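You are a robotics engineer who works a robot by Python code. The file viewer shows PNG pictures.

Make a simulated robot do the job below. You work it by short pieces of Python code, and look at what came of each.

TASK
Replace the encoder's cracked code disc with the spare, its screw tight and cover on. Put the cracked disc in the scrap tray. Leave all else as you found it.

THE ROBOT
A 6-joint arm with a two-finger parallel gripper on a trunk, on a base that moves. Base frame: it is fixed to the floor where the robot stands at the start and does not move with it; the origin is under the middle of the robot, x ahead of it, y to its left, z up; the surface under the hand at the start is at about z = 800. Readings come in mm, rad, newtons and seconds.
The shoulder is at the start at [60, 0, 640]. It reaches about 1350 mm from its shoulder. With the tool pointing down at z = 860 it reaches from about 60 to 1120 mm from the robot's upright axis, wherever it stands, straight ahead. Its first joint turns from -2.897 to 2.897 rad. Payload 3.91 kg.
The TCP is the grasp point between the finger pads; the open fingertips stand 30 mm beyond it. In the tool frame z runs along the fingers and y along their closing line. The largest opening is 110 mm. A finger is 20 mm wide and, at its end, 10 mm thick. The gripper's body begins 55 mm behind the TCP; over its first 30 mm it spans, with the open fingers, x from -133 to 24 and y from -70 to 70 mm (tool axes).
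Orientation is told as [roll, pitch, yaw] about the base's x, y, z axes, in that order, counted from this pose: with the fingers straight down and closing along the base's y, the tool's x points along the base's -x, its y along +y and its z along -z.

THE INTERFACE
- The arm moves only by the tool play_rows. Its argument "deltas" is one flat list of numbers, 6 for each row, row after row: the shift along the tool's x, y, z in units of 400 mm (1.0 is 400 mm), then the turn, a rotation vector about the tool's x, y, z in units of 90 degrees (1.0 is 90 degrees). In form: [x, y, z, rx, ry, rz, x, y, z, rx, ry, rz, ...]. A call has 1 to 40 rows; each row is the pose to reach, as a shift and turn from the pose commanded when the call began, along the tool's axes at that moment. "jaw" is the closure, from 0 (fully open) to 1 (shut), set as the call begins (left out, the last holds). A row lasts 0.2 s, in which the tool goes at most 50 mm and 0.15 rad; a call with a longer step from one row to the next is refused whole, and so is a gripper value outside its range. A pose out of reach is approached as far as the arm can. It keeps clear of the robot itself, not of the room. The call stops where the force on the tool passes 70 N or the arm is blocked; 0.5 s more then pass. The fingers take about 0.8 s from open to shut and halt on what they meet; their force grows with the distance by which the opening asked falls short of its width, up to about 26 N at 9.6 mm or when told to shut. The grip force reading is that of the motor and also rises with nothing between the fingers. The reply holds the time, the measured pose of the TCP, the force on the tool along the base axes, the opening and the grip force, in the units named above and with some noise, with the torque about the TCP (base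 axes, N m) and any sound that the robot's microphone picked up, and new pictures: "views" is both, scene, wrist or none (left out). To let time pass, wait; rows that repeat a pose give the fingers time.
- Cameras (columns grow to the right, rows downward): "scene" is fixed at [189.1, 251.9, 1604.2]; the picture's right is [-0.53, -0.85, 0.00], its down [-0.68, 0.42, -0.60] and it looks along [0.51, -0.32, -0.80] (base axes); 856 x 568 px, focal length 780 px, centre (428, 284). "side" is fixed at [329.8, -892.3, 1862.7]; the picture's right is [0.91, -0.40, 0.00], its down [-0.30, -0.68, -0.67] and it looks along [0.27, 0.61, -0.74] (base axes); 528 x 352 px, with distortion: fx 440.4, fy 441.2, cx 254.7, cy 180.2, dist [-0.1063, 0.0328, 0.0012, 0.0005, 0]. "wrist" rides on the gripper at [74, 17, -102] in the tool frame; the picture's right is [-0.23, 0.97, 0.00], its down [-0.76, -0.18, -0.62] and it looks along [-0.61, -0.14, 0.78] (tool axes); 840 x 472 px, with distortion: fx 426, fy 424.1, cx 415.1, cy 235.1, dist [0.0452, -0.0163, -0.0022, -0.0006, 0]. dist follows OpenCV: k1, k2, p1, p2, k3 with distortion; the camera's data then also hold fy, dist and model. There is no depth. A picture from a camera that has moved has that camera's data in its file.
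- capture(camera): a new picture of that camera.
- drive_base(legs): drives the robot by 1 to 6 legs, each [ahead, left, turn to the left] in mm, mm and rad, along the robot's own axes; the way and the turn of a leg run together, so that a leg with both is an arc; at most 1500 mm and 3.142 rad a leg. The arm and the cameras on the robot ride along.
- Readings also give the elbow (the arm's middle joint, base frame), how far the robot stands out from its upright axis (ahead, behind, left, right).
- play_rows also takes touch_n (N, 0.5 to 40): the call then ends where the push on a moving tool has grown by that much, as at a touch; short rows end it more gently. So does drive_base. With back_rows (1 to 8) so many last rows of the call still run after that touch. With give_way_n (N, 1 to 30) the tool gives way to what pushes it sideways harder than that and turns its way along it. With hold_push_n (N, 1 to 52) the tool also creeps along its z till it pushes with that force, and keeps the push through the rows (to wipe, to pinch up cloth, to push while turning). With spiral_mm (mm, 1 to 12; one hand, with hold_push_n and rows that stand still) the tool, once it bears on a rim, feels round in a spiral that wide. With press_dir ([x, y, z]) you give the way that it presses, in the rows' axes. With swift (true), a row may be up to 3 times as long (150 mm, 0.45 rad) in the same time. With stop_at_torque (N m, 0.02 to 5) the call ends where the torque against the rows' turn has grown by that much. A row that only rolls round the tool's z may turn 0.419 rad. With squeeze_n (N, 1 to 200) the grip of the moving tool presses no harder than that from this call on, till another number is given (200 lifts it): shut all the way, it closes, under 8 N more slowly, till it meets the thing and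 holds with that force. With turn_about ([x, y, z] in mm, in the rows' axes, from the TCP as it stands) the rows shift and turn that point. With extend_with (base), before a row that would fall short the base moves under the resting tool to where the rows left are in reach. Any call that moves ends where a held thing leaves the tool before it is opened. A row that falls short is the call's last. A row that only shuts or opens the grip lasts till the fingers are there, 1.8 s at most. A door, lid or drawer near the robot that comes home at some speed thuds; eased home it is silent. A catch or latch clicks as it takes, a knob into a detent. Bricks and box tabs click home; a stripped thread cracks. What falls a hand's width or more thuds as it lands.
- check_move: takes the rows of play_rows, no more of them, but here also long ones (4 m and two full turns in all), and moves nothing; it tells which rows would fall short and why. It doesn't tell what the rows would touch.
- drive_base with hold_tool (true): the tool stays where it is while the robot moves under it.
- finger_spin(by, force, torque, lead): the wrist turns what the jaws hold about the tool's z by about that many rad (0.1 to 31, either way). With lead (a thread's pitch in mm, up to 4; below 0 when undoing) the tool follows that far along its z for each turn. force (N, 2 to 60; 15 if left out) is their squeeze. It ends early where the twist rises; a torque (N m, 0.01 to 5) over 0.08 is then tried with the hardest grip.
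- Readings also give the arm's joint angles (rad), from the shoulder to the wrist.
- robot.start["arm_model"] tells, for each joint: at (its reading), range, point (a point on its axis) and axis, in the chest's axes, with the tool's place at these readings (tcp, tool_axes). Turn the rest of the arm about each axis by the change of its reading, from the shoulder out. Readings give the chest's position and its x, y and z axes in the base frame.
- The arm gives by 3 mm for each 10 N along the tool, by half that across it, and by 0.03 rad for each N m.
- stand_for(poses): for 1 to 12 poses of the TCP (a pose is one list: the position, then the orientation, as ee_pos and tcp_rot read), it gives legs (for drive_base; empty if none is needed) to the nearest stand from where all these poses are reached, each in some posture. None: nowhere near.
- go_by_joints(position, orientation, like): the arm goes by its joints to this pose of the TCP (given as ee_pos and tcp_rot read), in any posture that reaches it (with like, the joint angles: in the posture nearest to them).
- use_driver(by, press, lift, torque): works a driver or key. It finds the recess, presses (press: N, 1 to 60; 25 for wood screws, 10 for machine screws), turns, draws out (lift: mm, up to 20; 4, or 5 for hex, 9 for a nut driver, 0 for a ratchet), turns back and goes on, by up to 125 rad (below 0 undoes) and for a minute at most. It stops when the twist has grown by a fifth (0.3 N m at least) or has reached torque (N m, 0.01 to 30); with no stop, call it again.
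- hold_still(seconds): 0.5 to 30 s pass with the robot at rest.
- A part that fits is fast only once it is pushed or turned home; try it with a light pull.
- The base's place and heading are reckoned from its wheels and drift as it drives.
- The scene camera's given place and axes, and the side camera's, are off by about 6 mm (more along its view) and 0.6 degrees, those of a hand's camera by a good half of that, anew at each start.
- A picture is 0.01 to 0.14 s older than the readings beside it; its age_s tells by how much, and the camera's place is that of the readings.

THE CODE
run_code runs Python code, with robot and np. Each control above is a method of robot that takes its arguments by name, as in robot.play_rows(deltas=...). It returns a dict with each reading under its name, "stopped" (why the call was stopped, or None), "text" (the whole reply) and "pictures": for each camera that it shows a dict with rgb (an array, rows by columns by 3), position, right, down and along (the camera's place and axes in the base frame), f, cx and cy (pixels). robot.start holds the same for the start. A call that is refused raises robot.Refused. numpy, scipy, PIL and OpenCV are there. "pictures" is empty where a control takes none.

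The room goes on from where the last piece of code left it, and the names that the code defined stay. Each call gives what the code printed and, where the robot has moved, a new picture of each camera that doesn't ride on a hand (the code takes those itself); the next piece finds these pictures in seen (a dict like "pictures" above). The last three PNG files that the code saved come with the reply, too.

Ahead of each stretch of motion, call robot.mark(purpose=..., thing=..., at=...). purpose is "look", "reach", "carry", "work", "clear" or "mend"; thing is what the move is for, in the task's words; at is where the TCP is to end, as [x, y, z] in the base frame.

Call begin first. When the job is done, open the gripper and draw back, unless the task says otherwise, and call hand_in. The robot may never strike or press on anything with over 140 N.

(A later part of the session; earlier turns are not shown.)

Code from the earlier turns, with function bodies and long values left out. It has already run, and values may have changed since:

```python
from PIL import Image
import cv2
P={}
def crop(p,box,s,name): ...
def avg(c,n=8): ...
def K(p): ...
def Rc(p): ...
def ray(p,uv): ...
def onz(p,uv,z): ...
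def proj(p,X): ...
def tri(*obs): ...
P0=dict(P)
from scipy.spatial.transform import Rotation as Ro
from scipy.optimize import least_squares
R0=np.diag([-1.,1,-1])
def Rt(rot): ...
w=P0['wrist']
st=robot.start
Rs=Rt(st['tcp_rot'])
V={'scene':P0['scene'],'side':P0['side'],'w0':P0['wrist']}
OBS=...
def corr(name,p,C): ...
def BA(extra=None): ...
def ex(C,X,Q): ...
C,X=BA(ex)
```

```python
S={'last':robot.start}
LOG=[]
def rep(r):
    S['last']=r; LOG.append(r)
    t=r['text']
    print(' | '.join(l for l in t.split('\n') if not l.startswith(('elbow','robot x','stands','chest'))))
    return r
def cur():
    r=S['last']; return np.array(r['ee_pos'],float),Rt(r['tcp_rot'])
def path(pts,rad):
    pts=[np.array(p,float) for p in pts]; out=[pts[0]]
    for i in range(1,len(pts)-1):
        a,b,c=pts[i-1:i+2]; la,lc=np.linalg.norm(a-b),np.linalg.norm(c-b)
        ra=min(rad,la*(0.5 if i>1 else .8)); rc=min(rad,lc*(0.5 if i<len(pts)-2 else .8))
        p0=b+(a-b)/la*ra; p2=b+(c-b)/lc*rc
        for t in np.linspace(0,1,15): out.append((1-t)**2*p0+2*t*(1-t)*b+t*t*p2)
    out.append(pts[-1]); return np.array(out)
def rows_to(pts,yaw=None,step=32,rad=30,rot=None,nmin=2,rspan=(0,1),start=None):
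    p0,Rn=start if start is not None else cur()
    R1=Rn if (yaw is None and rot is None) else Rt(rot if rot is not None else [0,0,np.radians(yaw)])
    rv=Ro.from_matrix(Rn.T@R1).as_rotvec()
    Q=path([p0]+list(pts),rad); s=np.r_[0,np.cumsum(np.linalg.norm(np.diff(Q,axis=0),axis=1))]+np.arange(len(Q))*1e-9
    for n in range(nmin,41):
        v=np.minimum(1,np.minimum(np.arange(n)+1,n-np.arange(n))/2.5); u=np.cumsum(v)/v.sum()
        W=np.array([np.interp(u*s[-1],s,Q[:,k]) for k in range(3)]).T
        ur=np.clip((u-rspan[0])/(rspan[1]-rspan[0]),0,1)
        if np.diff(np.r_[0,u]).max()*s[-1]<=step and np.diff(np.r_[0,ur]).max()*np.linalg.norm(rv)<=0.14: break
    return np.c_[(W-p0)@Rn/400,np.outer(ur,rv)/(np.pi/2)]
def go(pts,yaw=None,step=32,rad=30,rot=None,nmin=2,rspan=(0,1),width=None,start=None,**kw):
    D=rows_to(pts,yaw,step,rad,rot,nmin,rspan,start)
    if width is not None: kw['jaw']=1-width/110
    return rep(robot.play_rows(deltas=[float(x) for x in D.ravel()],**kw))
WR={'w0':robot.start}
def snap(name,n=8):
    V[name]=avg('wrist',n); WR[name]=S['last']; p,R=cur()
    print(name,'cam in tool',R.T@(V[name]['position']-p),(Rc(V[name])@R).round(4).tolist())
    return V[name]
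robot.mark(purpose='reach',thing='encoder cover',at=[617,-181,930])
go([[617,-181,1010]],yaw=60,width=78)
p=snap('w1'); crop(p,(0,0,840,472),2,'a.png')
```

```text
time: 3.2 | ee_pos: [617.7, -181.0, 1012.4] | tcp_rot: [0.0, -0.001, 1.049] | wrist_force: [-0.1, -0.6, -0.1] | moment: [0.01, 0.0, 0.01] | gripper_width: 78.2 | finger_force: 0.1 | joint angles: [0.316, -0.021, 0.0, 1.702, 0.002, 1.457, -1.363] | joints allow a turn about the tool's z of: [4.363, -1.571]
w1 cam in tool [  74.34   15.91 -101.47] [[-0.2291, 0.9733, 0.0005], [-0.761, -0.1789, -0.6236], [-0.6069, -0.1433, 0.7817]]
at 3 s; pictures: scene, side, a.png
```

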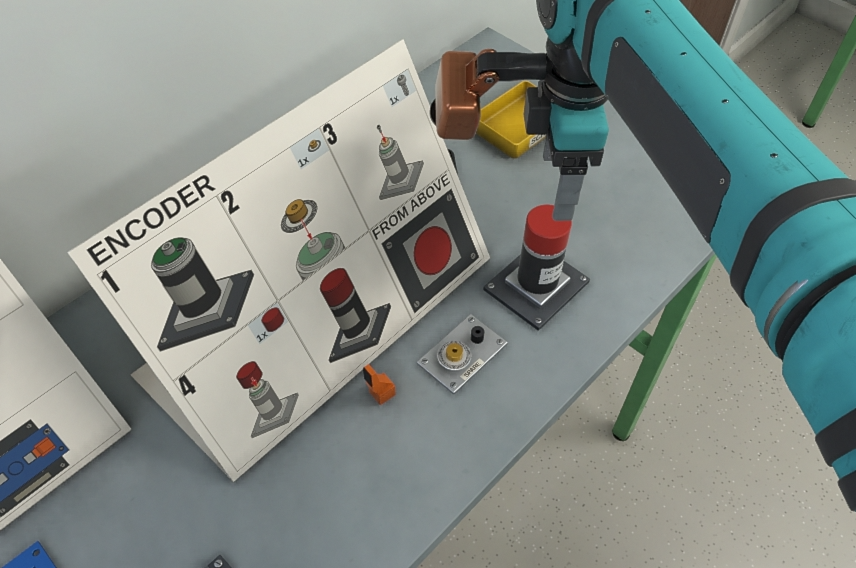

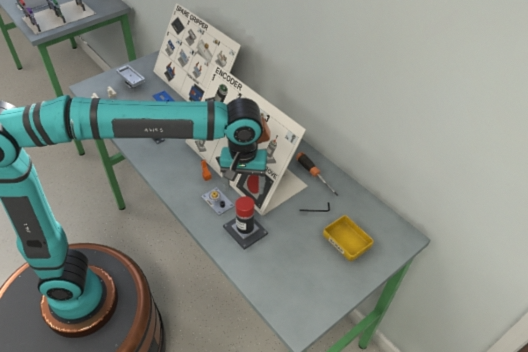

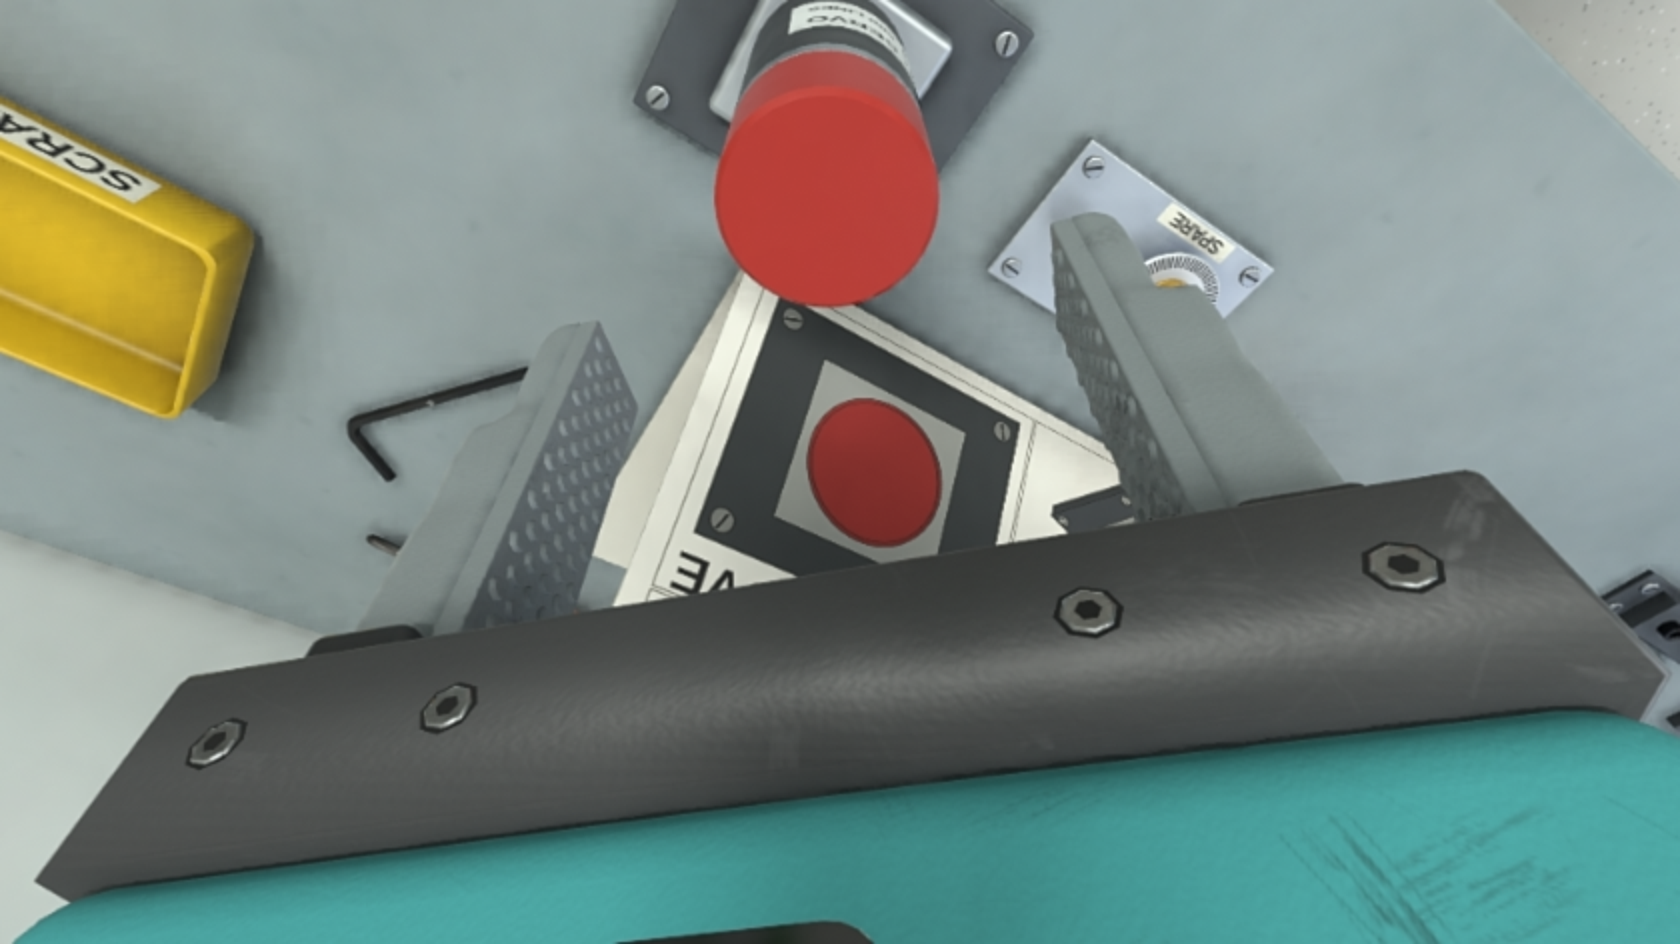

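```python
from PIL import ImageDraw
def sheet(items,name,h=12,s=10,cols=6):
    n=len(items); W=2*h*s; im=Image.new('RGB',(W*min(cols,n),W*((n+cols-1)//cols)))
    for i,(p,uv,lab) in enumerate(items):
        M=np.array([[1/s,0,uv[0]-h-0.5+0.5/s],[0,1/s,uv[1]-h-0.5+0.5/s]])
        t=Image.fromarray(cv2.warpAffine(p['rgb'],M,(W,W),flags=cv2.INTER_CUBIC|cv2.WARP_INVERSE_MAP)); d=ImageDraw.Draw(t)
        c=W/2; d.line([c-8,c,c+8,c],fill='lime'); d.line([c,c-8,c,c+8],fill='lime'); d.text((2,2),lab,fill='red')
        im.paste(t,((i%cols)*W,(i//cols)*W))
    im.save(name)
def add(v,d,s=1,o=(0,0)):
    for k,uv in d.items(): OBS.setdefault(k,{})[v]=(o[0]+uv[0]/s,o[1]+uv[1]/s)
add('w1',{'e3':(1006.5,44),'e4':(657.5,97.5),'s3':(1093,167),'s2':(1010.5,267.5),'s4':(1249,276),'f3':(793,319),'f4':(1002.5,431),'f2':(722,520)},2)
OBS['e4']['side']=(265,232.2)
sheet([(V[v],uv,k+' '+v) for k in OBS for v,uv in OBS[k].items() if v!='side'],'a.png',h=10,s=10,cols=7)
crop(V['w1'],(260,90,600,260),5,'b.png')
```

```text
at 3 s; pictures: a.png, b.png
```

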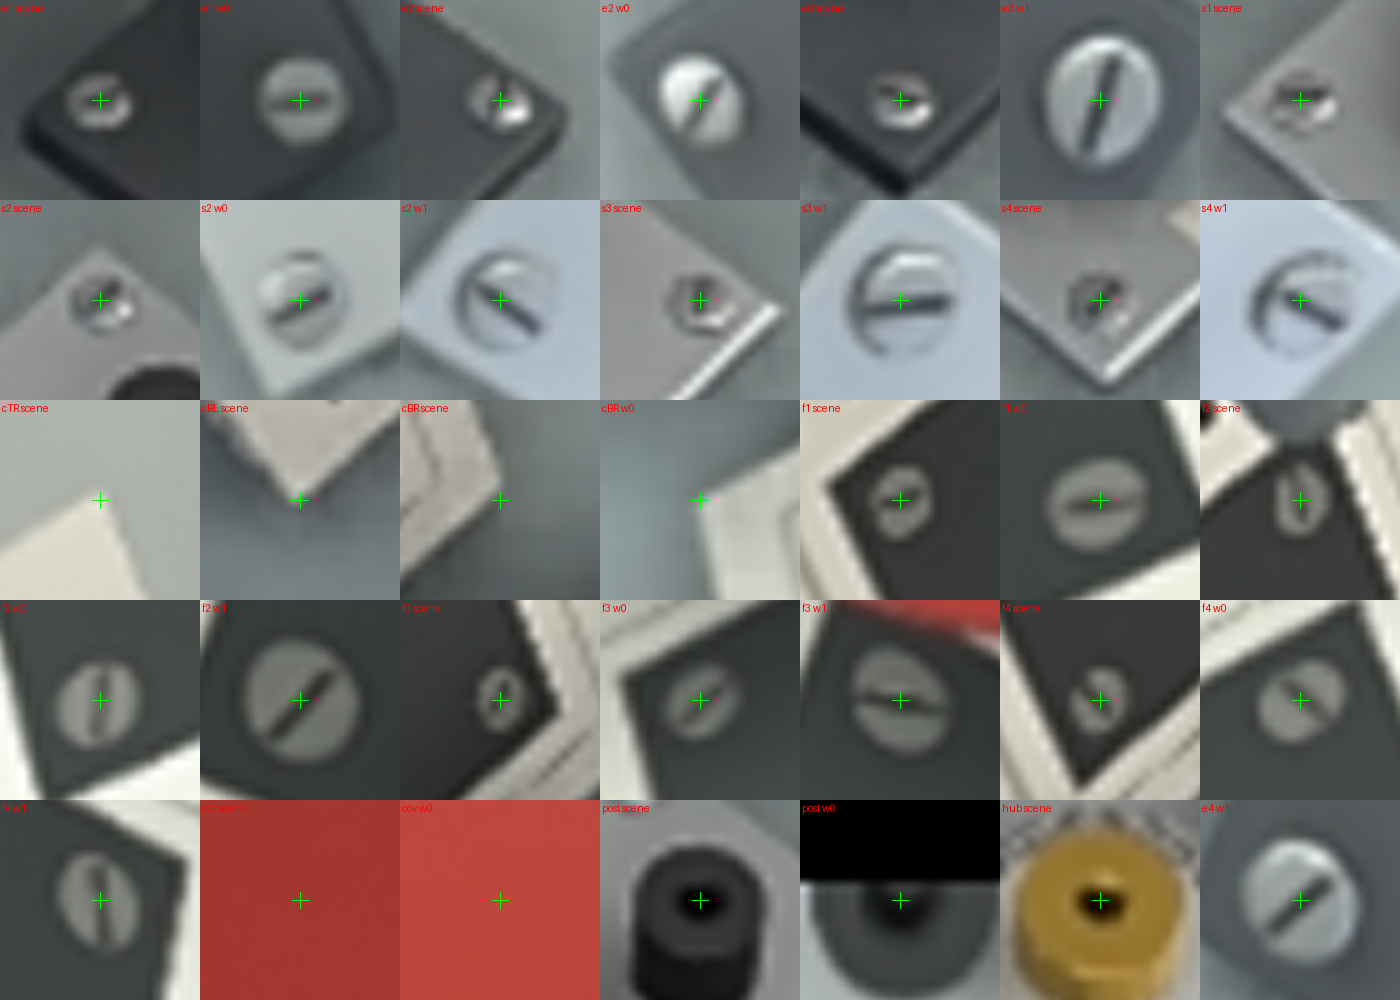

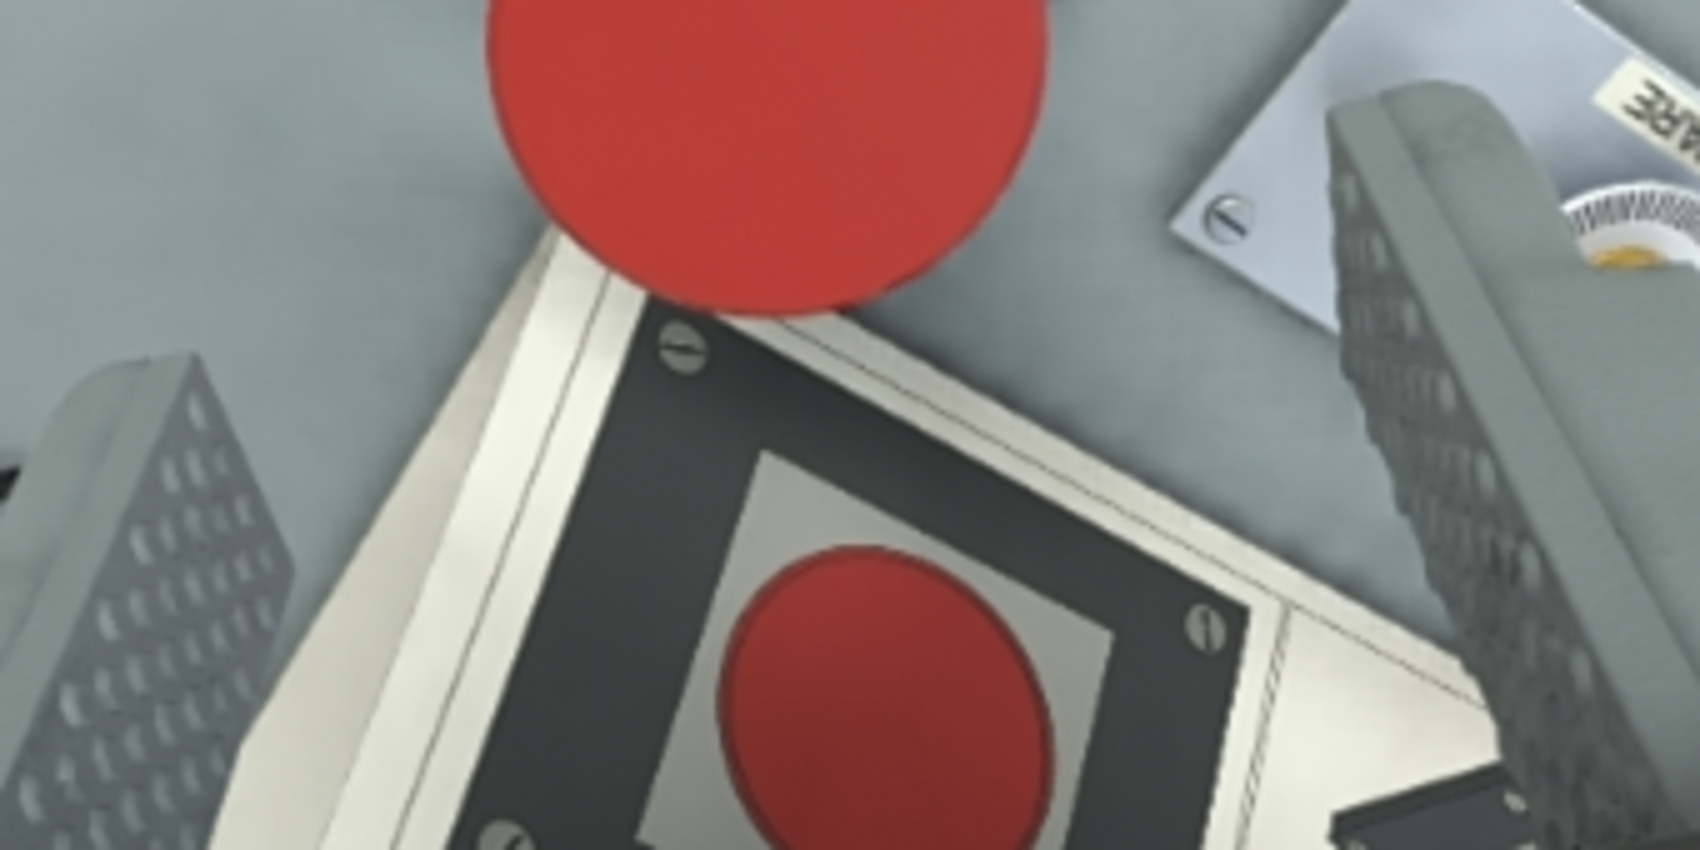

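```python
MC=np.array([[-0.2279,0.9737,0],[-0.7617,-0.1783,-0.6229],[-0.6065,-0.142,0.7823]]); U,_,Vt=np.linalg.svd(MC); MC=U@Vt
TC=np.array([74,17,-102.])
def toolpose(p):
    R=Rc(p).T@MC; U,_,Vt=np.linalg.svd(R); R=U@Vt
    return np.array(p['position'])-R@TC,R
def rpy(R): return Ro.from_matrix(R@R0).as_euler('xyz')
for v in ('w0','w1'):
    t,R=toolpose(V[v]); print(v,t,rpy(R)*1000)
del OBS['cov']; del OBS['cBR']['w0']
FT=[((10,-39,30),(299,160.2)),((-10,-39,30),(318.8,204.4)),((10,39,30),(525.4,111.6)),((10,-55,30),(257.5,168.8)),((-10,-55,30),(280,210.6)),((10,55,30),(575.6,100))]
def tproj(Q,pts,v='w1'):
    t,R=toolpose(V[v]); return proj(Q[v],t+np.atleast_2d(np.array(pts,float))@R.T)
def ex2(C,X,Q):
    return ex(C,X,Q)+[(X['e1'][2]-X['e4'][2])/.2]+list((X['e1']+X['e2']-X['e3']-X['e4'])[:2]/.2)+list(((tproj(Q,[f[0] for f in FT])-np.array([f[1] for f in FT]))/2).ravel())
def circ(c,r,n=72):
    a=np.linspace(0,2*np.pi,n,endpoint=False); return np.c_[c[0]+r*np.cos(a),c[1]+r*np.sin(a),np.full(n,c[2])]
def blobedge(p,uv,fn,thr,s=4):
    f=cv2.resize(fn(p['rgb'].astype(np.float32)),None,fx=s,fy=s,interpolation=cv2.INTER_CUBIC)
    n,l=cv2.connectedComponents((f>thr).astype(np.uint8)); m=(l==l[int(uv[1]*s),int(uv[0]*s)]).astype(np.uint8)
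    c=max(cv2.findContours(m,cv2.RETR_EXTERNAL,cv2.CHAIN_APPROX_NONE)[0],key=len)[:,0]
    c=(c+0.5)/s; return c[::max(1,len(c)//150)]
redf=lambda a:(a[...,0]-a[...,1])
def hulld(q,pts3,E):
    h=proj(q,pts3); from scipy.spatial import ConvexHull
    eq=ConvexHull(h).equations; return (E@eq[:,:2].T+eq[:,2]).max(1)
for e in (ex,ex2):
    C,X=BA(e); Q={v:corr(v,V[v],C) for v in V}
    for k in C: print(k,C[k][:3],np.degrees(C[k][3:]))
    print({k:X[k].round(1).tolist() for k in ('e1','s1','cBR','post','hub')},'centre',(X['e1']+X['e2']+X['e3']+X['e4'])/4)
    print((tproj(Q,[f[0] for f in FT])-np.array([f[1] for f in FT])).ravel())
    E={v:blobedge(V[v],uv,redf,42) for v,uv in (('scene',(549,221)),('w0',(291,108)),('w1',(413,100)))}
    s=least_squares(lambda x:np.concatenate([hulld(Q[v],np.r_[circ([x[0],x[1],x[2]],x[4]),circ([x[0],x[1],x[3]],x[4])],E[v]) for v in E]),[617,-181,919,885,25],loss='soft_l1')
    print('cover',s.x,np.std(s.fun))
```

```text
w0 [ 588.52  -78.11 1130.25] [0.72 1.83 0.25]
w1 [ 618.64 -181.87 1011.94] [  -0.67   -1.78 1047.7 ]
cost 7.779944561301731 120
scene [1.24 3.82 2.22] [0.55 0.04 0.44]
side [ 0.56 -0.46  0.9 ] [-0.02 -0.16 -0.01]
wrist [1.25 1.34 0.23] [ 0.13  0.   -0.13]
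{'e1': [645.2, -126.5, 802.9], 's1': [595.9, 2.6, 799.5], 'cBR': [685.1, -152.1, 796.6], 'post': [590.7, -69.1, 813.5], 'hub': [579.8, -28.9, 819.5]} centre [ 619.6  -179.96  802.57]
[-1.92  3.39 -0.43  4.69 -3.05  2.82 -2.92  3.74 -1.11  6.24 -1.94  2.85]
cover [ 619.63 -180.24  920.17  889.82   25.94] 0.38705037515536755
cost 10.03045651758795 135
scene [1.59 3.15 3.68] [0.5  0.05 0.5 ]
side [ 0.65 -0.82  2.86] [-0.07 -0.16  0.07]
wrist [ 0.37  2.69 -0.27] [ 0.13 -0.12 -0.07]
{'e1': [645.6, -126.6, 805.3], 's1': [596.3, 2.0, 801.9], 'cBR': [685.4, -152.1, 799.1], 'post': [591.1, -69.5, 815.9], 'hub': [580.2, -29.4, 821.9]} centre [ 620.04 -180.02  805.3 ]
[ 0.14 -0.34  1.31  1.16 -1.47 -0.7  -0.83 -0.02  0.67  2.68 -0.55 -0.62]
cover [ 620.23 -180.34  922.29  891.81   25.81] 0.412576101753601
at 3 s; pictures: none, as the robot has not moved
```

```python
def cur():
    return toolpose(robot.capture(camera='wrist')['pictures']['wrist'])
def rep(r):
    S['last']=r; LOG.append(r)
    print(' | '.join(l for l in r['text'].split('\n') if not l.startswith(('elbow','robot x','stands','chest'))))
    t,R=cur(); print('   pose by camera',t,np.degrees(rpy(R)))
    return r
def snap(name,n=8):
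    V[name]=avg('wrist',n); WR[name]=S['last']; return V[name]
go([[620,-180.3,927]],yaw=90,width=70,step=25,rspan=(0,.85))
p=snap('w2'); crop(p,(0,0,840,472),2,'a.png')
```

```text
time: 5.0 | ee_pos: [618.9, -179.9, 928.4] | tcp_rot: [0.0, 0.001, 1.571] | wrist_force: [-0.3, 0.5, 0.1] | moment: [-0.01, -0.01, 0.0] | gripper_width: 69.9 | finger_force: 0.2 | joint angles: [0.312, -0.005, 0.0, 1.84, 0.0, 1.302, -1.881] | joints allow a turn about the tool's z of: [4.887, -1.047]
   pose by camera [ 618.81 -179.65  928.12] [-0.04 -0.01 90.12]
at 5 s; pictures: scene, side, a.png
```

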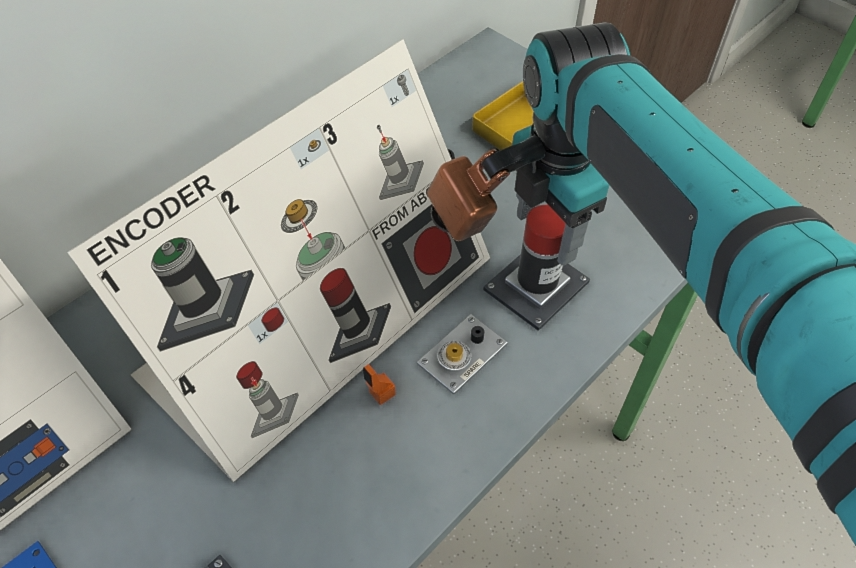

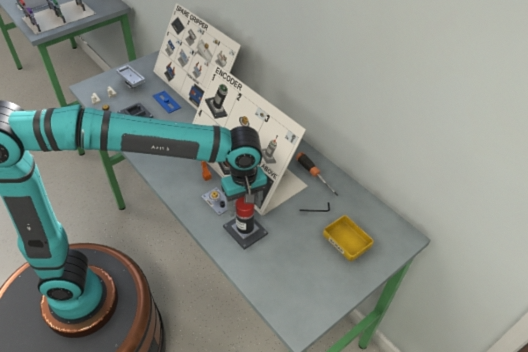

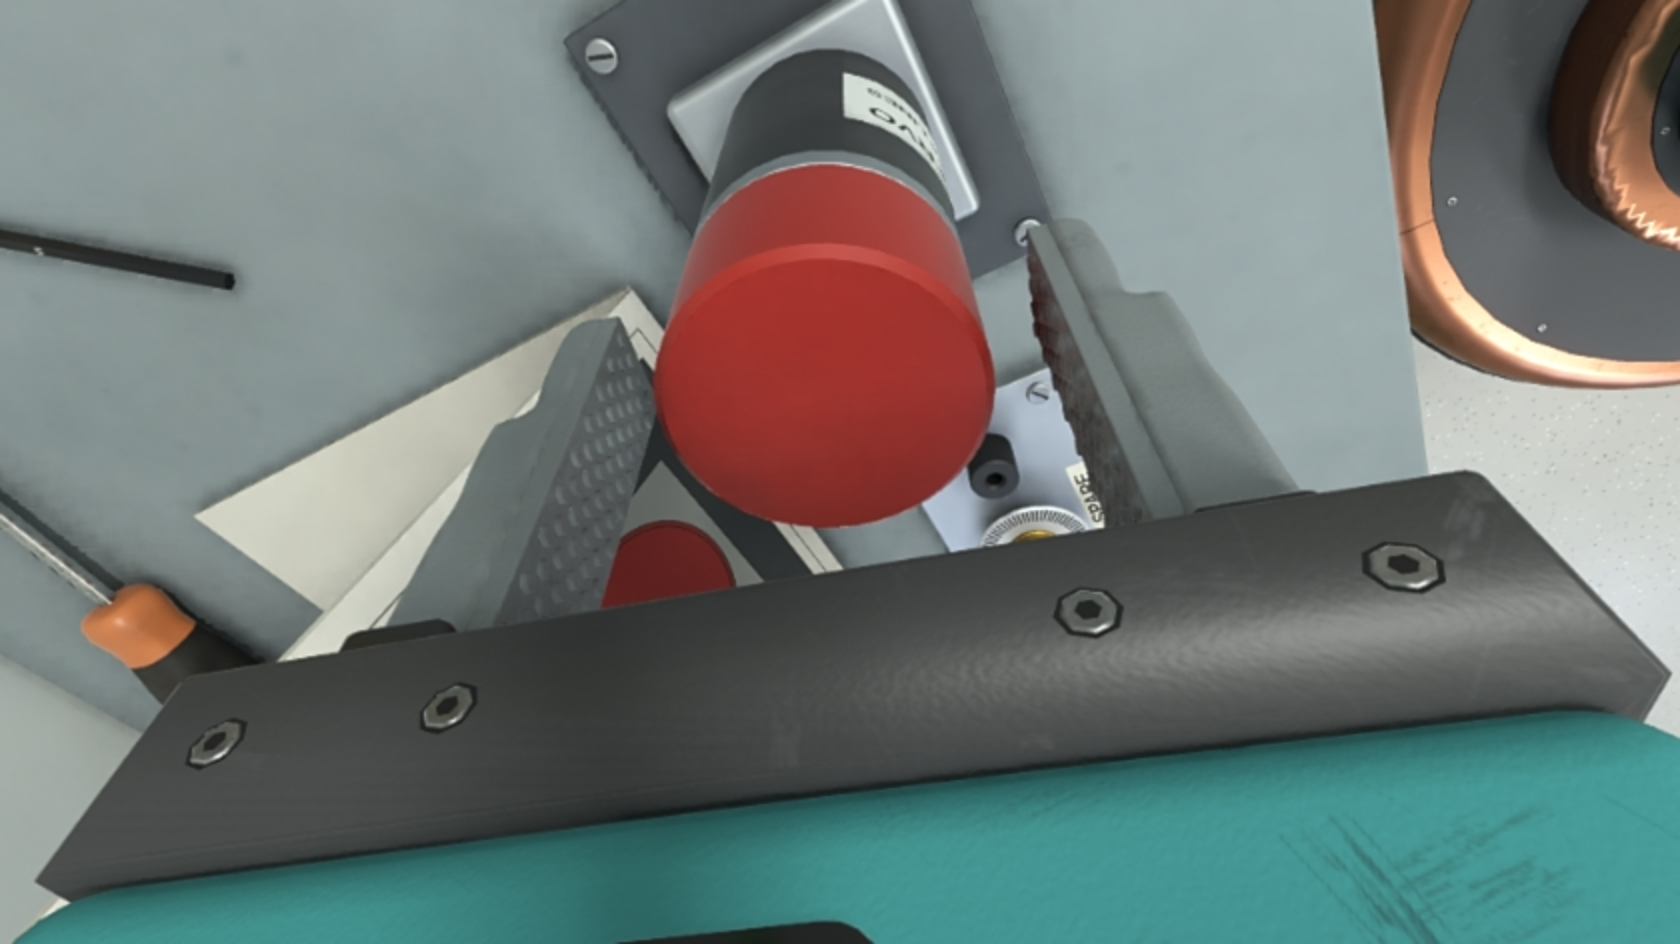

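```python
AM=robot.start['arm_model']
def fk(r):
    q=np.array(r['joint angles'])-AM['at']; p=np.array(AM['tcp']); R=np.array(AM['tool_axes']).T
    for i in range(6,-1,-1):
        a=np.array(AM['axis'][i])
        if not a.any(): continue
        M=Ro.from_rotvec(a/np.linalg.norm(a)*q[i]).as_matrix(); p=M@(p-AM['point'][i])+AM['point'][i]; R=M@R
    return p+[60,0,640],np.degrees(rpy(R))
for v in WR: print(v,fk(WR[v]),WR[v]['ee_pos'],toolpose(V[v])[0],WR[v]['chest position'])
add('w2',{'e4':(600.5,56),'s3':(1037.5,392.5),'post':(995,479.5),'cBR':(629,287)},2)
def corr(name,p,C):
    c=C['wrist' if name.startswith('w') else name].copy()
    if name.startswith('w') and name in C: c=c+C[name]
    q=dict(p); R=Rc(p); U,_,Vt=np.linalg.svd(R); R=U@Vt
    q['position']=np.array(p['position'])+R.T@c[:3]
    q['right'],q['down'],q['along']=Ro.from_rotvec(c[3:6]).as_matrix()@R
    return q
def toolcam(C,p=None):
    q=dict(p or V['w0']); q['position']=TC; q['right'],q['down'],q['along']=MC
    return corr('wT',q,C)
def BA(extra=None,Z0={},sp=0.5):
    names=list(OBS); X0=[X[n] if n in X else tri(*[(V[v],uv) for v,uv in OBS[n].items()])[0] for n in names]
    cams=['scene','side','wrist']+[v for v in V if v[0]=='w']; nc=6*len(cams); nx=3*len(names)
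    def un(x):
        Xs=dict(zip(names,x[nc:nc+nx].reshape(-1,3))); i=nc+nx
        for k in Z0: Xs[k]=x[i:i+len(Z0[k])]; i+=len(Z0[k])
        return dict(zip(cams,x[:nc].reshape(-1,6))),Xs
    def f(x):
        C,X=un(x); r=[]
        for k,s in (('scene',1),('side',1),('wrist',.55)):
            r+=list(C[k][:3]/(np.array([3.5,3.5,6])*s))+list(C[k][3:]/(0.007*s))
        for k in cams[3:]: r+=list(C[k][:3]/sp)+list(C[k][3:]/0.0012)
        Q={v:corr(v,V[v],C) for v in V}
        for v in V:
            ns=[n for n in names if v in OBS[n]]
            if ns: r+=list(((proj(Q[v],[X[n] for n in ns])-np.array([OBS[n][v] for n in ns]))/(0.4 if v[0]=='w' else 0.35)).ravel())
        if extra: r+=list(extra(C,X,Q))
        return np.array(r)
    s=least_squares(f,np.concatenate([np.zeros(nc),np.ravel(X0)]+[np.array(Z0[k],float) for k in Z0]),loss='soft_l1',f_scale=2,x_scale='jac',max_nfev=30)
    print('cost',s.cost,len(s.fun)); return un(s.x)
E['w2']=blobedge(V['w2'],(413,190),redf,42)
def covpts(x): return np.r_[circ([x[0],x[1],x[2]],x[4]-1.5),circ([x[0],x[1],x[2]-1.5],x[4]),circ([x[0],x[1],x[3]],x[4])]
FT+=[((10,-35,30),(309.3,158.5))]
def ex3(C,X,Q):
    r=ex(C,X,Q)+[(X['e1'][2]-X['e4'][2])/.2]+list((X['e1']+X['e2']-X['e3']-X['e4'])[:2]/.2)
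    r+=list(((proj(toolcam(C),[f[0] for f in FT])-np.array([f[1] for f in FT]))/FS).ravel())
    r+=list(((X['e1']+X['e2']+X['e3']+X['e4'])[:2]/4-X['COV'][:2])/.1)
    return r+list(np.concatenate([hulld(Q[v],covpts(X['COV']),E[v][::3]) for v in E])/1.0)
for FS in (200,2):
    C,X=BA(ex3,{'COV':[620,-180,921,891,26]}); Q={v:corr(v,V[v],C) for v in V}
    for k in C: print(k,C[k][:3],np.degrees(C[k][3:]))
    print({k:X[k].round(2).tolist() for k in ('e1','s1','cBR','post','hub','COV')})
    tc=toolcam(C); x=X['COV']
    print('cover top in tool',Rc(tc).T@(Rc(Q['w2'])@(x[:3]-Q['w2']['position']))+tc['position'])
    print((proj(tc,[f[0] for f in FT])-np.array([f[1] for f in FT])).ravel())
```

```text
w0 (array([ 582.44,  -77.54, 1134.8 ]), array([-0.04, -0.35,  0.  ])) [586.9, -77.6, 1129.3] [ 588.52  -78.11 1130.25] [62.0, 0.5, 639.6]
w1 (array([ 612.19, -180.65, 1016.56]), array([-0.31, -0.22, 59.98])) [617.7, -181.0, 1012.4] [ 618.64 -181.87 1011.94] [62.2, 0.3, 639.6]
w2 (array([ 613.97, -179.11,  931.91]), array([-0.39,  0.09, 89.9 ])) [618.9, -179.9, 928.4] [ 618.81 -179.65  928.12] [62.3, 0.3, 639.6]
cost 32.85977405493139 392
scene [1.84 4.52 4.49] [ 0.42 -0.01  0.55]
side [ 0.57 -1.34  3.34] [-0.   -0.15  0.05]
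wrist [ 1.13  1.74 -0.16] [ 0.07  0.13 -0.08]
w0 [-0.09  0.46 -0.17] [0.05 0.   0.03]
w1 [ 0.43 -0.21 -0.01] [ 0.02 -0.03 -0.02]
w2 [-0.24 -0.11  0.17] [-0.06  0.04 -0.02]
{'e1': [644.65, -127.57, 805.66], 's1': [595.54, 0.94, 801.8], 'cBR': [686.04, -153.51, 798.76], 'post': [589.96, -70.31, 816.94], 'hub': [579.5, -30.39, 821.82], 'COV': [619.12, -180.97, 923.98, 891.68, 25.69]}
cover top in tool [1.15 0.   3.86]
[-0.13  2.88  1.17  4.12 -1.87  2.45 -0.96  3.2   0.63  5.63 -0.85  2.5   0.32  2.3 ]
cost 35.483060910566735 392
scene [2.03 3.82 5.19] [0.42 0.01 0.61]
side [ 0.67 -1.65  4.53] [-0.03 -0.15  0.12]
wrist [ 0.91  2.81 -0.3 ] [ 0.06  0.07 -0.03]
w0 [ 0.03  0.27 -0.16] [ 0.03 -0.01  0.02]
w1 [ 0.47 -0.25 -0.01] [ 0.02 -0.03 -0.02]
w2 [-0.42 -0.12 -0.  ] [-0.06  0.05 -0.02]
{'e1': [644.92, -127.29, 807.01], 's1': [595.74, 0.92, 803.16], 'cBR': [686.23, -153.14, 800.16], 'post': [590.26, -70.22, 818.25], 'hub': [579.76, -30.36, 823.14], 'COV': [619.5, -180.62, 925.15, 892.92, 25.62]}
cover top in tool [ 0.65 -0.22  2.82]
[ 0.21 -0.16  1.4   1.31 -1.61 -0.53 -0.63  0.14  0.86  2.81 -0.64 -0.47  0.65 -0.74]
at 5 s; pictures: none, as the robot has not moved
```

```python
def rel(rows,width=None,**kw):
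    D=np.array([list(r)+[0]*(6-len(r)) for r in rows],float); D[:,:3]/=400; D[:,3:]/=90
    if width is not None: kw['jaw']=1-width/110
    return rep(robot.play_rows(deltas=[float(x) for x in D.ravel()],**kw))
rel([[0.8,-0.1,0]]*4,width=0)
COVGRIP=cur(); p=snap('w3'); crop(p,(210,0,630,320),3,'a.png')
robot.mark(purpose='work',thing='encoder cover',at=[619,-180.5,948])
r=rel([[0,0,-z] for z in (2,4,6,8,10,12,14,17,20)],touch_n=32)
p=avg('wrist'); crop(p,(210,0,630,320),3,'b.png')
```

```text
time: 6.2 | ee_pos: [619.1, -180.0, 928.2] | tcp_rot: [0.0, -0.001, 1.571] | wrist_force: [1.4, 2.3, -0.2] | mean force: [1.89, 2.99, 0.64] | moment: [-0.02, -0.05, -0.02] | gripper_width: 51.2 | finger_force: 26.5 | joint angles: [0.312, -0.003, 0.0, 1.84, 0.002, 1.304, -1.883] | joints allow a turn about the tool's z of: [4.887, -1.047]
   pose by camera [ 619.08 -179.8   927.82] [-0.01 -0.09 90.11]
time: 8.5 | ee_pos: [620.2, -180.2, 948.7] | tcp_rot: [0.0, -0.001, 1.571] | wrist_force: [-0.9, -0.6, -1.6] | moment: [-0.03, -0.01, 0.01] | gripper_width: 51.2 | finger_force: 25.4 | joint angles: [0.312, -0.01, 0.0, 1.808, 0.0, 1.34, -1.883] | joints allow a turn about the tool's z of: [4.887, -1.047] | heard: pop
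   pose by camera [ 617.83 -181.06  947.16] [ 0.11 -0.07 90.06]
at 9 s; pictures: scene, side, a.png, b.png
```

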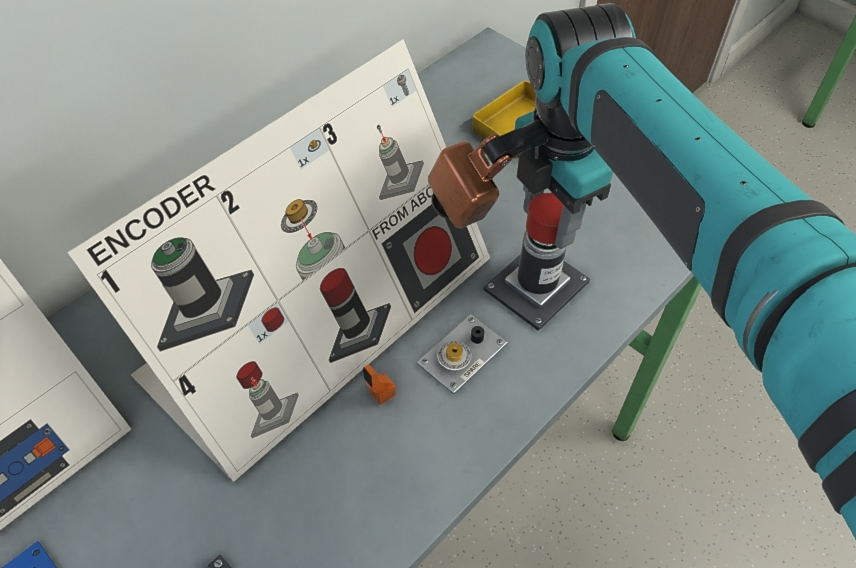

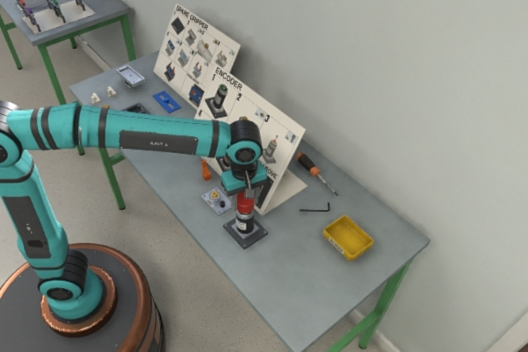

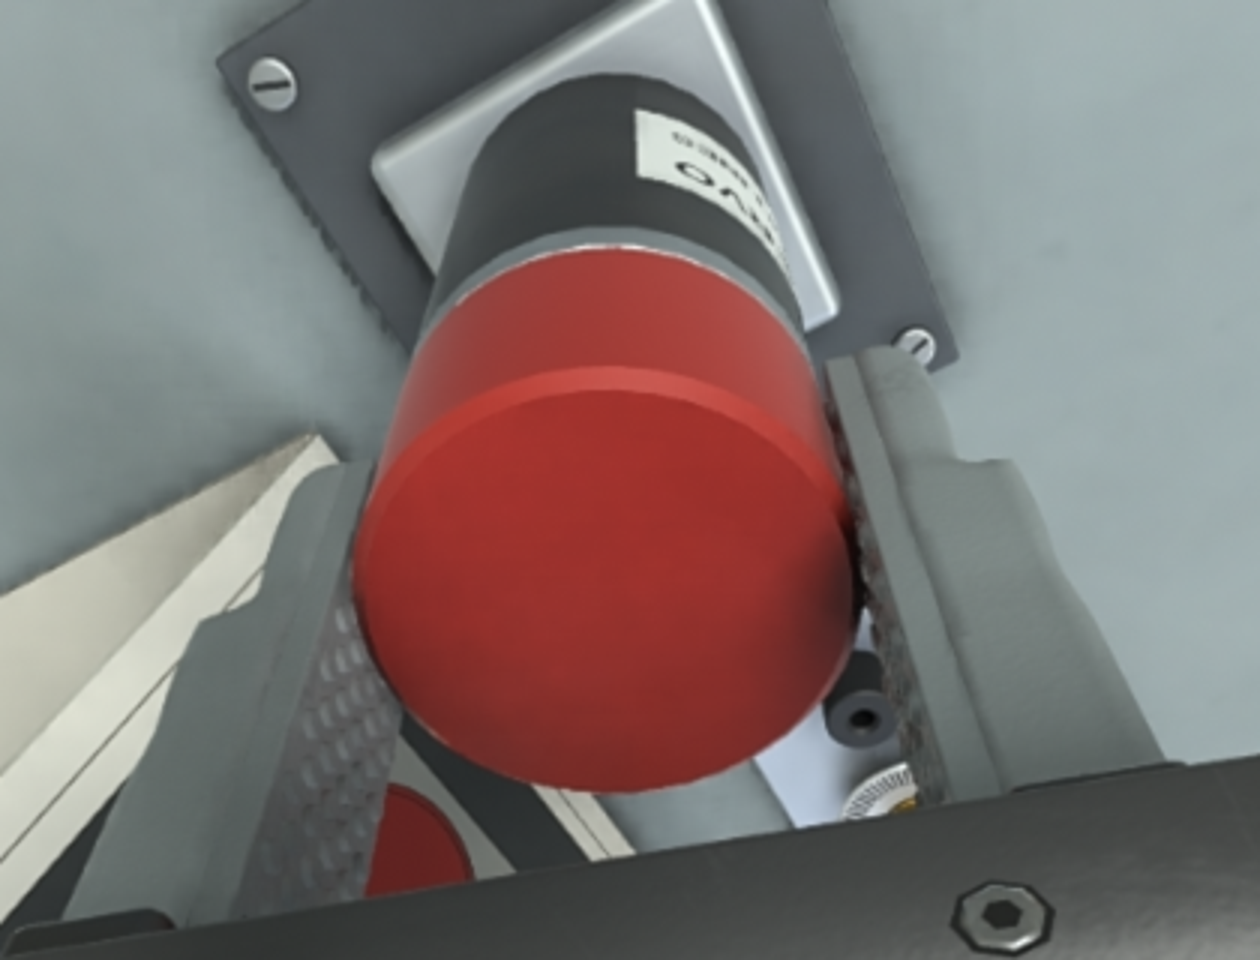

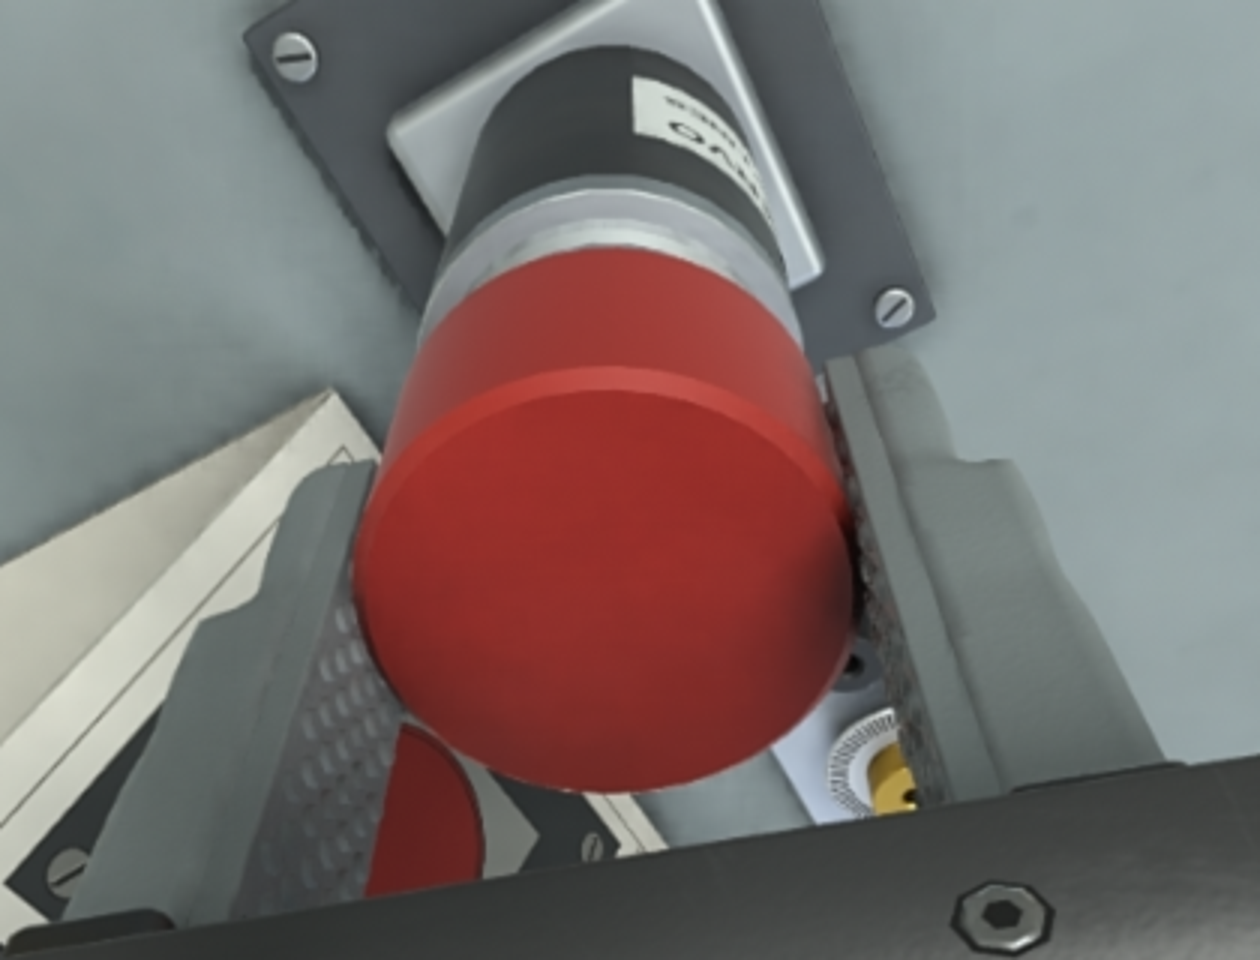

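```python
V['w4']=p; WR['w4']=S['last']
add('w3',{'e4':(272,84),'post':(861,719)},3,(210,0))
add('w4',{'e4':(294,57),'e3':(894,308),'f4':(591,848)},3,(210,0))
S['cmd']=(np.array([618.9,-180.5,948.0]),Rt([0,0,np.radians(90.06)]))
CM={'w4':S['cmd']}
RES=[]
def rep(r):
    S['last']=r; LOG.append(r)
    print(' | '.join(l for l in r['text'].split('\n') if not l.startswith(('elbow','robot x','stands','chest','joint angles'))))
    t,R=cur(); m=(t+np.array(r['ee_pos']))/2; a=(rpy(R)+np.array(r['tcp_rot']))/2
    S['meas']=(m,a)
    print('   meas',m,np.degrees(a),'cmd',S['cmd'][0],np.degrees(rpy(S['cmd'][1])),'diff',m-S['cmd'][0],'fk',fk(r)[0])
    return r
def play(D,width=None,**kw):
    if width is not None: kw['jaw']=1-width/110
    r=robot.play_rows(deltas=[float(x) for x in D.ravel()],**kw)
    p,R=S['cmd']; S['cmd']=(p+R@D[-1,:3]*400,R@Ro.from_rotvec(D[-1,3:]*np.pi/2).as_matrix())
    rep(r)
    if r['stopped'] or 'hold_push_n' in kw:
        S['cmd'][0][2]=S['meas'][0][2]; print('   STOP:',r['stopped'])
    return r
def go(pts,yaw=None,step=32,rad=30,rot=None,nmin=2,rspan=(0,1),**kw):
    return play(rows_to(pts,yaw,step,rad,rot,nmin,rspan,S['cmd']),**kw)
def rel(rows,**kw):
    D=np.array([list(r)+[0]*(6-len(r)) for r in rows],float); D[:,:3]/=400; D[:,3:]/=90
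    return play(D,**kw)
def snap(name,n=8):
    V[name]=avg('wrist',n); WR[name]=S['last']; CM[name]=(S['cmd'][0].copy(),S['cmd'][1].copy()); return V[name]
print('edge',onz(Q['scene'],(420,558),800),onz(Q['scene'],(703,262),800))
print('tray rim',[onz(Q['side'],(170+u/6,130+v/6),832) for u,v in ((922,598),(1050,512),(1220,665),(1090,762))])
print('key',[onz(Q['side'],(170+u/6,130+v/6),802) for u,v in ((780,481),(955,485))])
robot.mark(purpose='carry',thing='encoder cover',at=[655,-320,836])
go([[618.9,-180.5,985],[655,-320,985],[655,-320,842]],yaw=10,rad=32,rspan=(0.08,.65))
r=rel([[0,0,z] for z in np.arange(1,12,1.)],touch_n=3)
```

```text
edge [401.97 123.52 800.  ] [ 537.78 -388.95  800.  ]
tray rim [array([ 816.78, -291.73,  832.  ]), array([ 900.65, -272.24,  832.  ]), array([ 926.64, -383.2 ,  832.  ]), array([ 841.53, -403.48,  832.  ])]
key [array([ 800.94, -180.98,  802.  ]), array([ 881.71, -219.52,  802.  ])]
time: 13.0 | ee_pos: [654.4, -321.0, 840.9] | tcp_rot: [0.003, 0.004, 0.169] | wrist_force: [0.0, -0.2, -0.5] | moment: [0.01, 0.03, -0.06] | gripper_width: 51.2 | finger_force: 25.6 | joints allow a turn about the tool's z of: [3.665, -2.269]
   meas [ 654.72 -320.66  840.84] [0.15 0.18 9.76] cmd [ 655. -320.  842.] [ 0.  0. 10.] diff [-0.28 -0.66 -1.16] fk [ 650.03 -319.8   847.45]
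time: 15.8 | ee_pos: [655.3, -321.3, 832.9] | tcp_rot: [0.003, 0.002, 0.169] | wrist_force: [-0.7, 0.9, 2.5] | moment: [-0.03, -0.02, -0.01] | gripper_width: 51.2 | finger_force: 25.7 | joints allow a turn about the tool's z of: [3.665, -2.269] | stopped in row 11: the force on the tool changed by as much as was asked; the commanded pose now lies on the row's line, as far along as the tool got
   meas [ 654.87 -320.51  833.43] [0.17 0.1  9.77] cmd [ 655. -320.  831.] [ 0.  0. 10.] diff [-0.13 -0.51  2.43] fk [ 650.02 -319.78  839.01]
   STOP: stopped in row 11: the force on the tool changed by as much as was asked; the commanded pose now lies on the row's line, as far along as the tool got
at 16 s; pictures: scene, side
```

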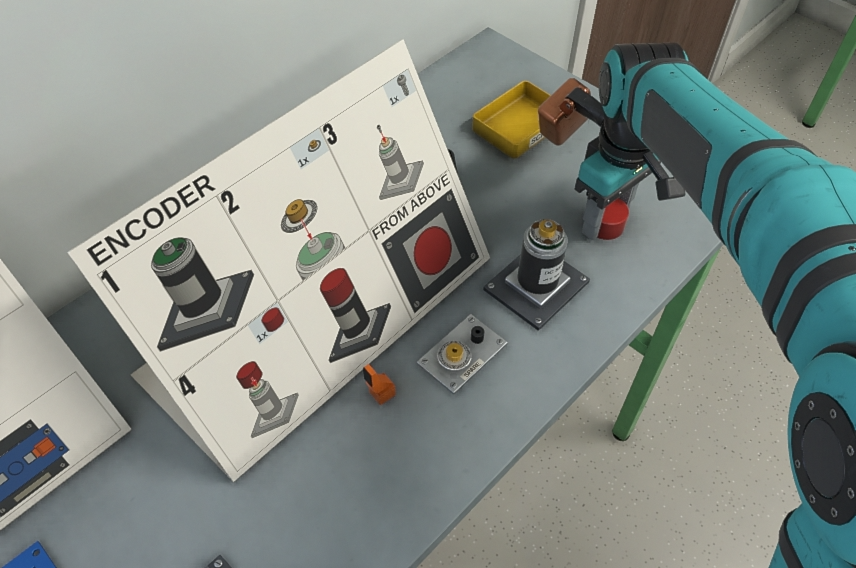

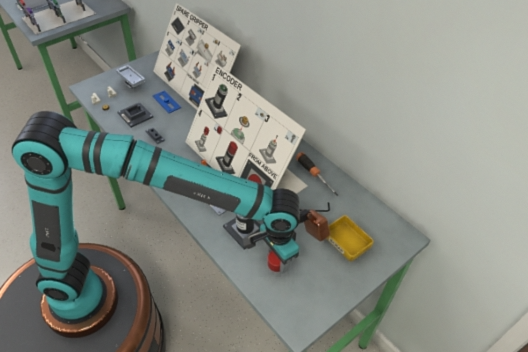

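```python
COVPARK=(S['cmd'][0].copy(),10)
p=snap('w5'); crop(p,(0,0,840,472),1.6,'b.png')
sc=avg('scene',16); SC1=sc; crop(sc,(505,200,585,280),12,'a.png')
```

```text
at 16 s; pictures: b.png, a.png
```

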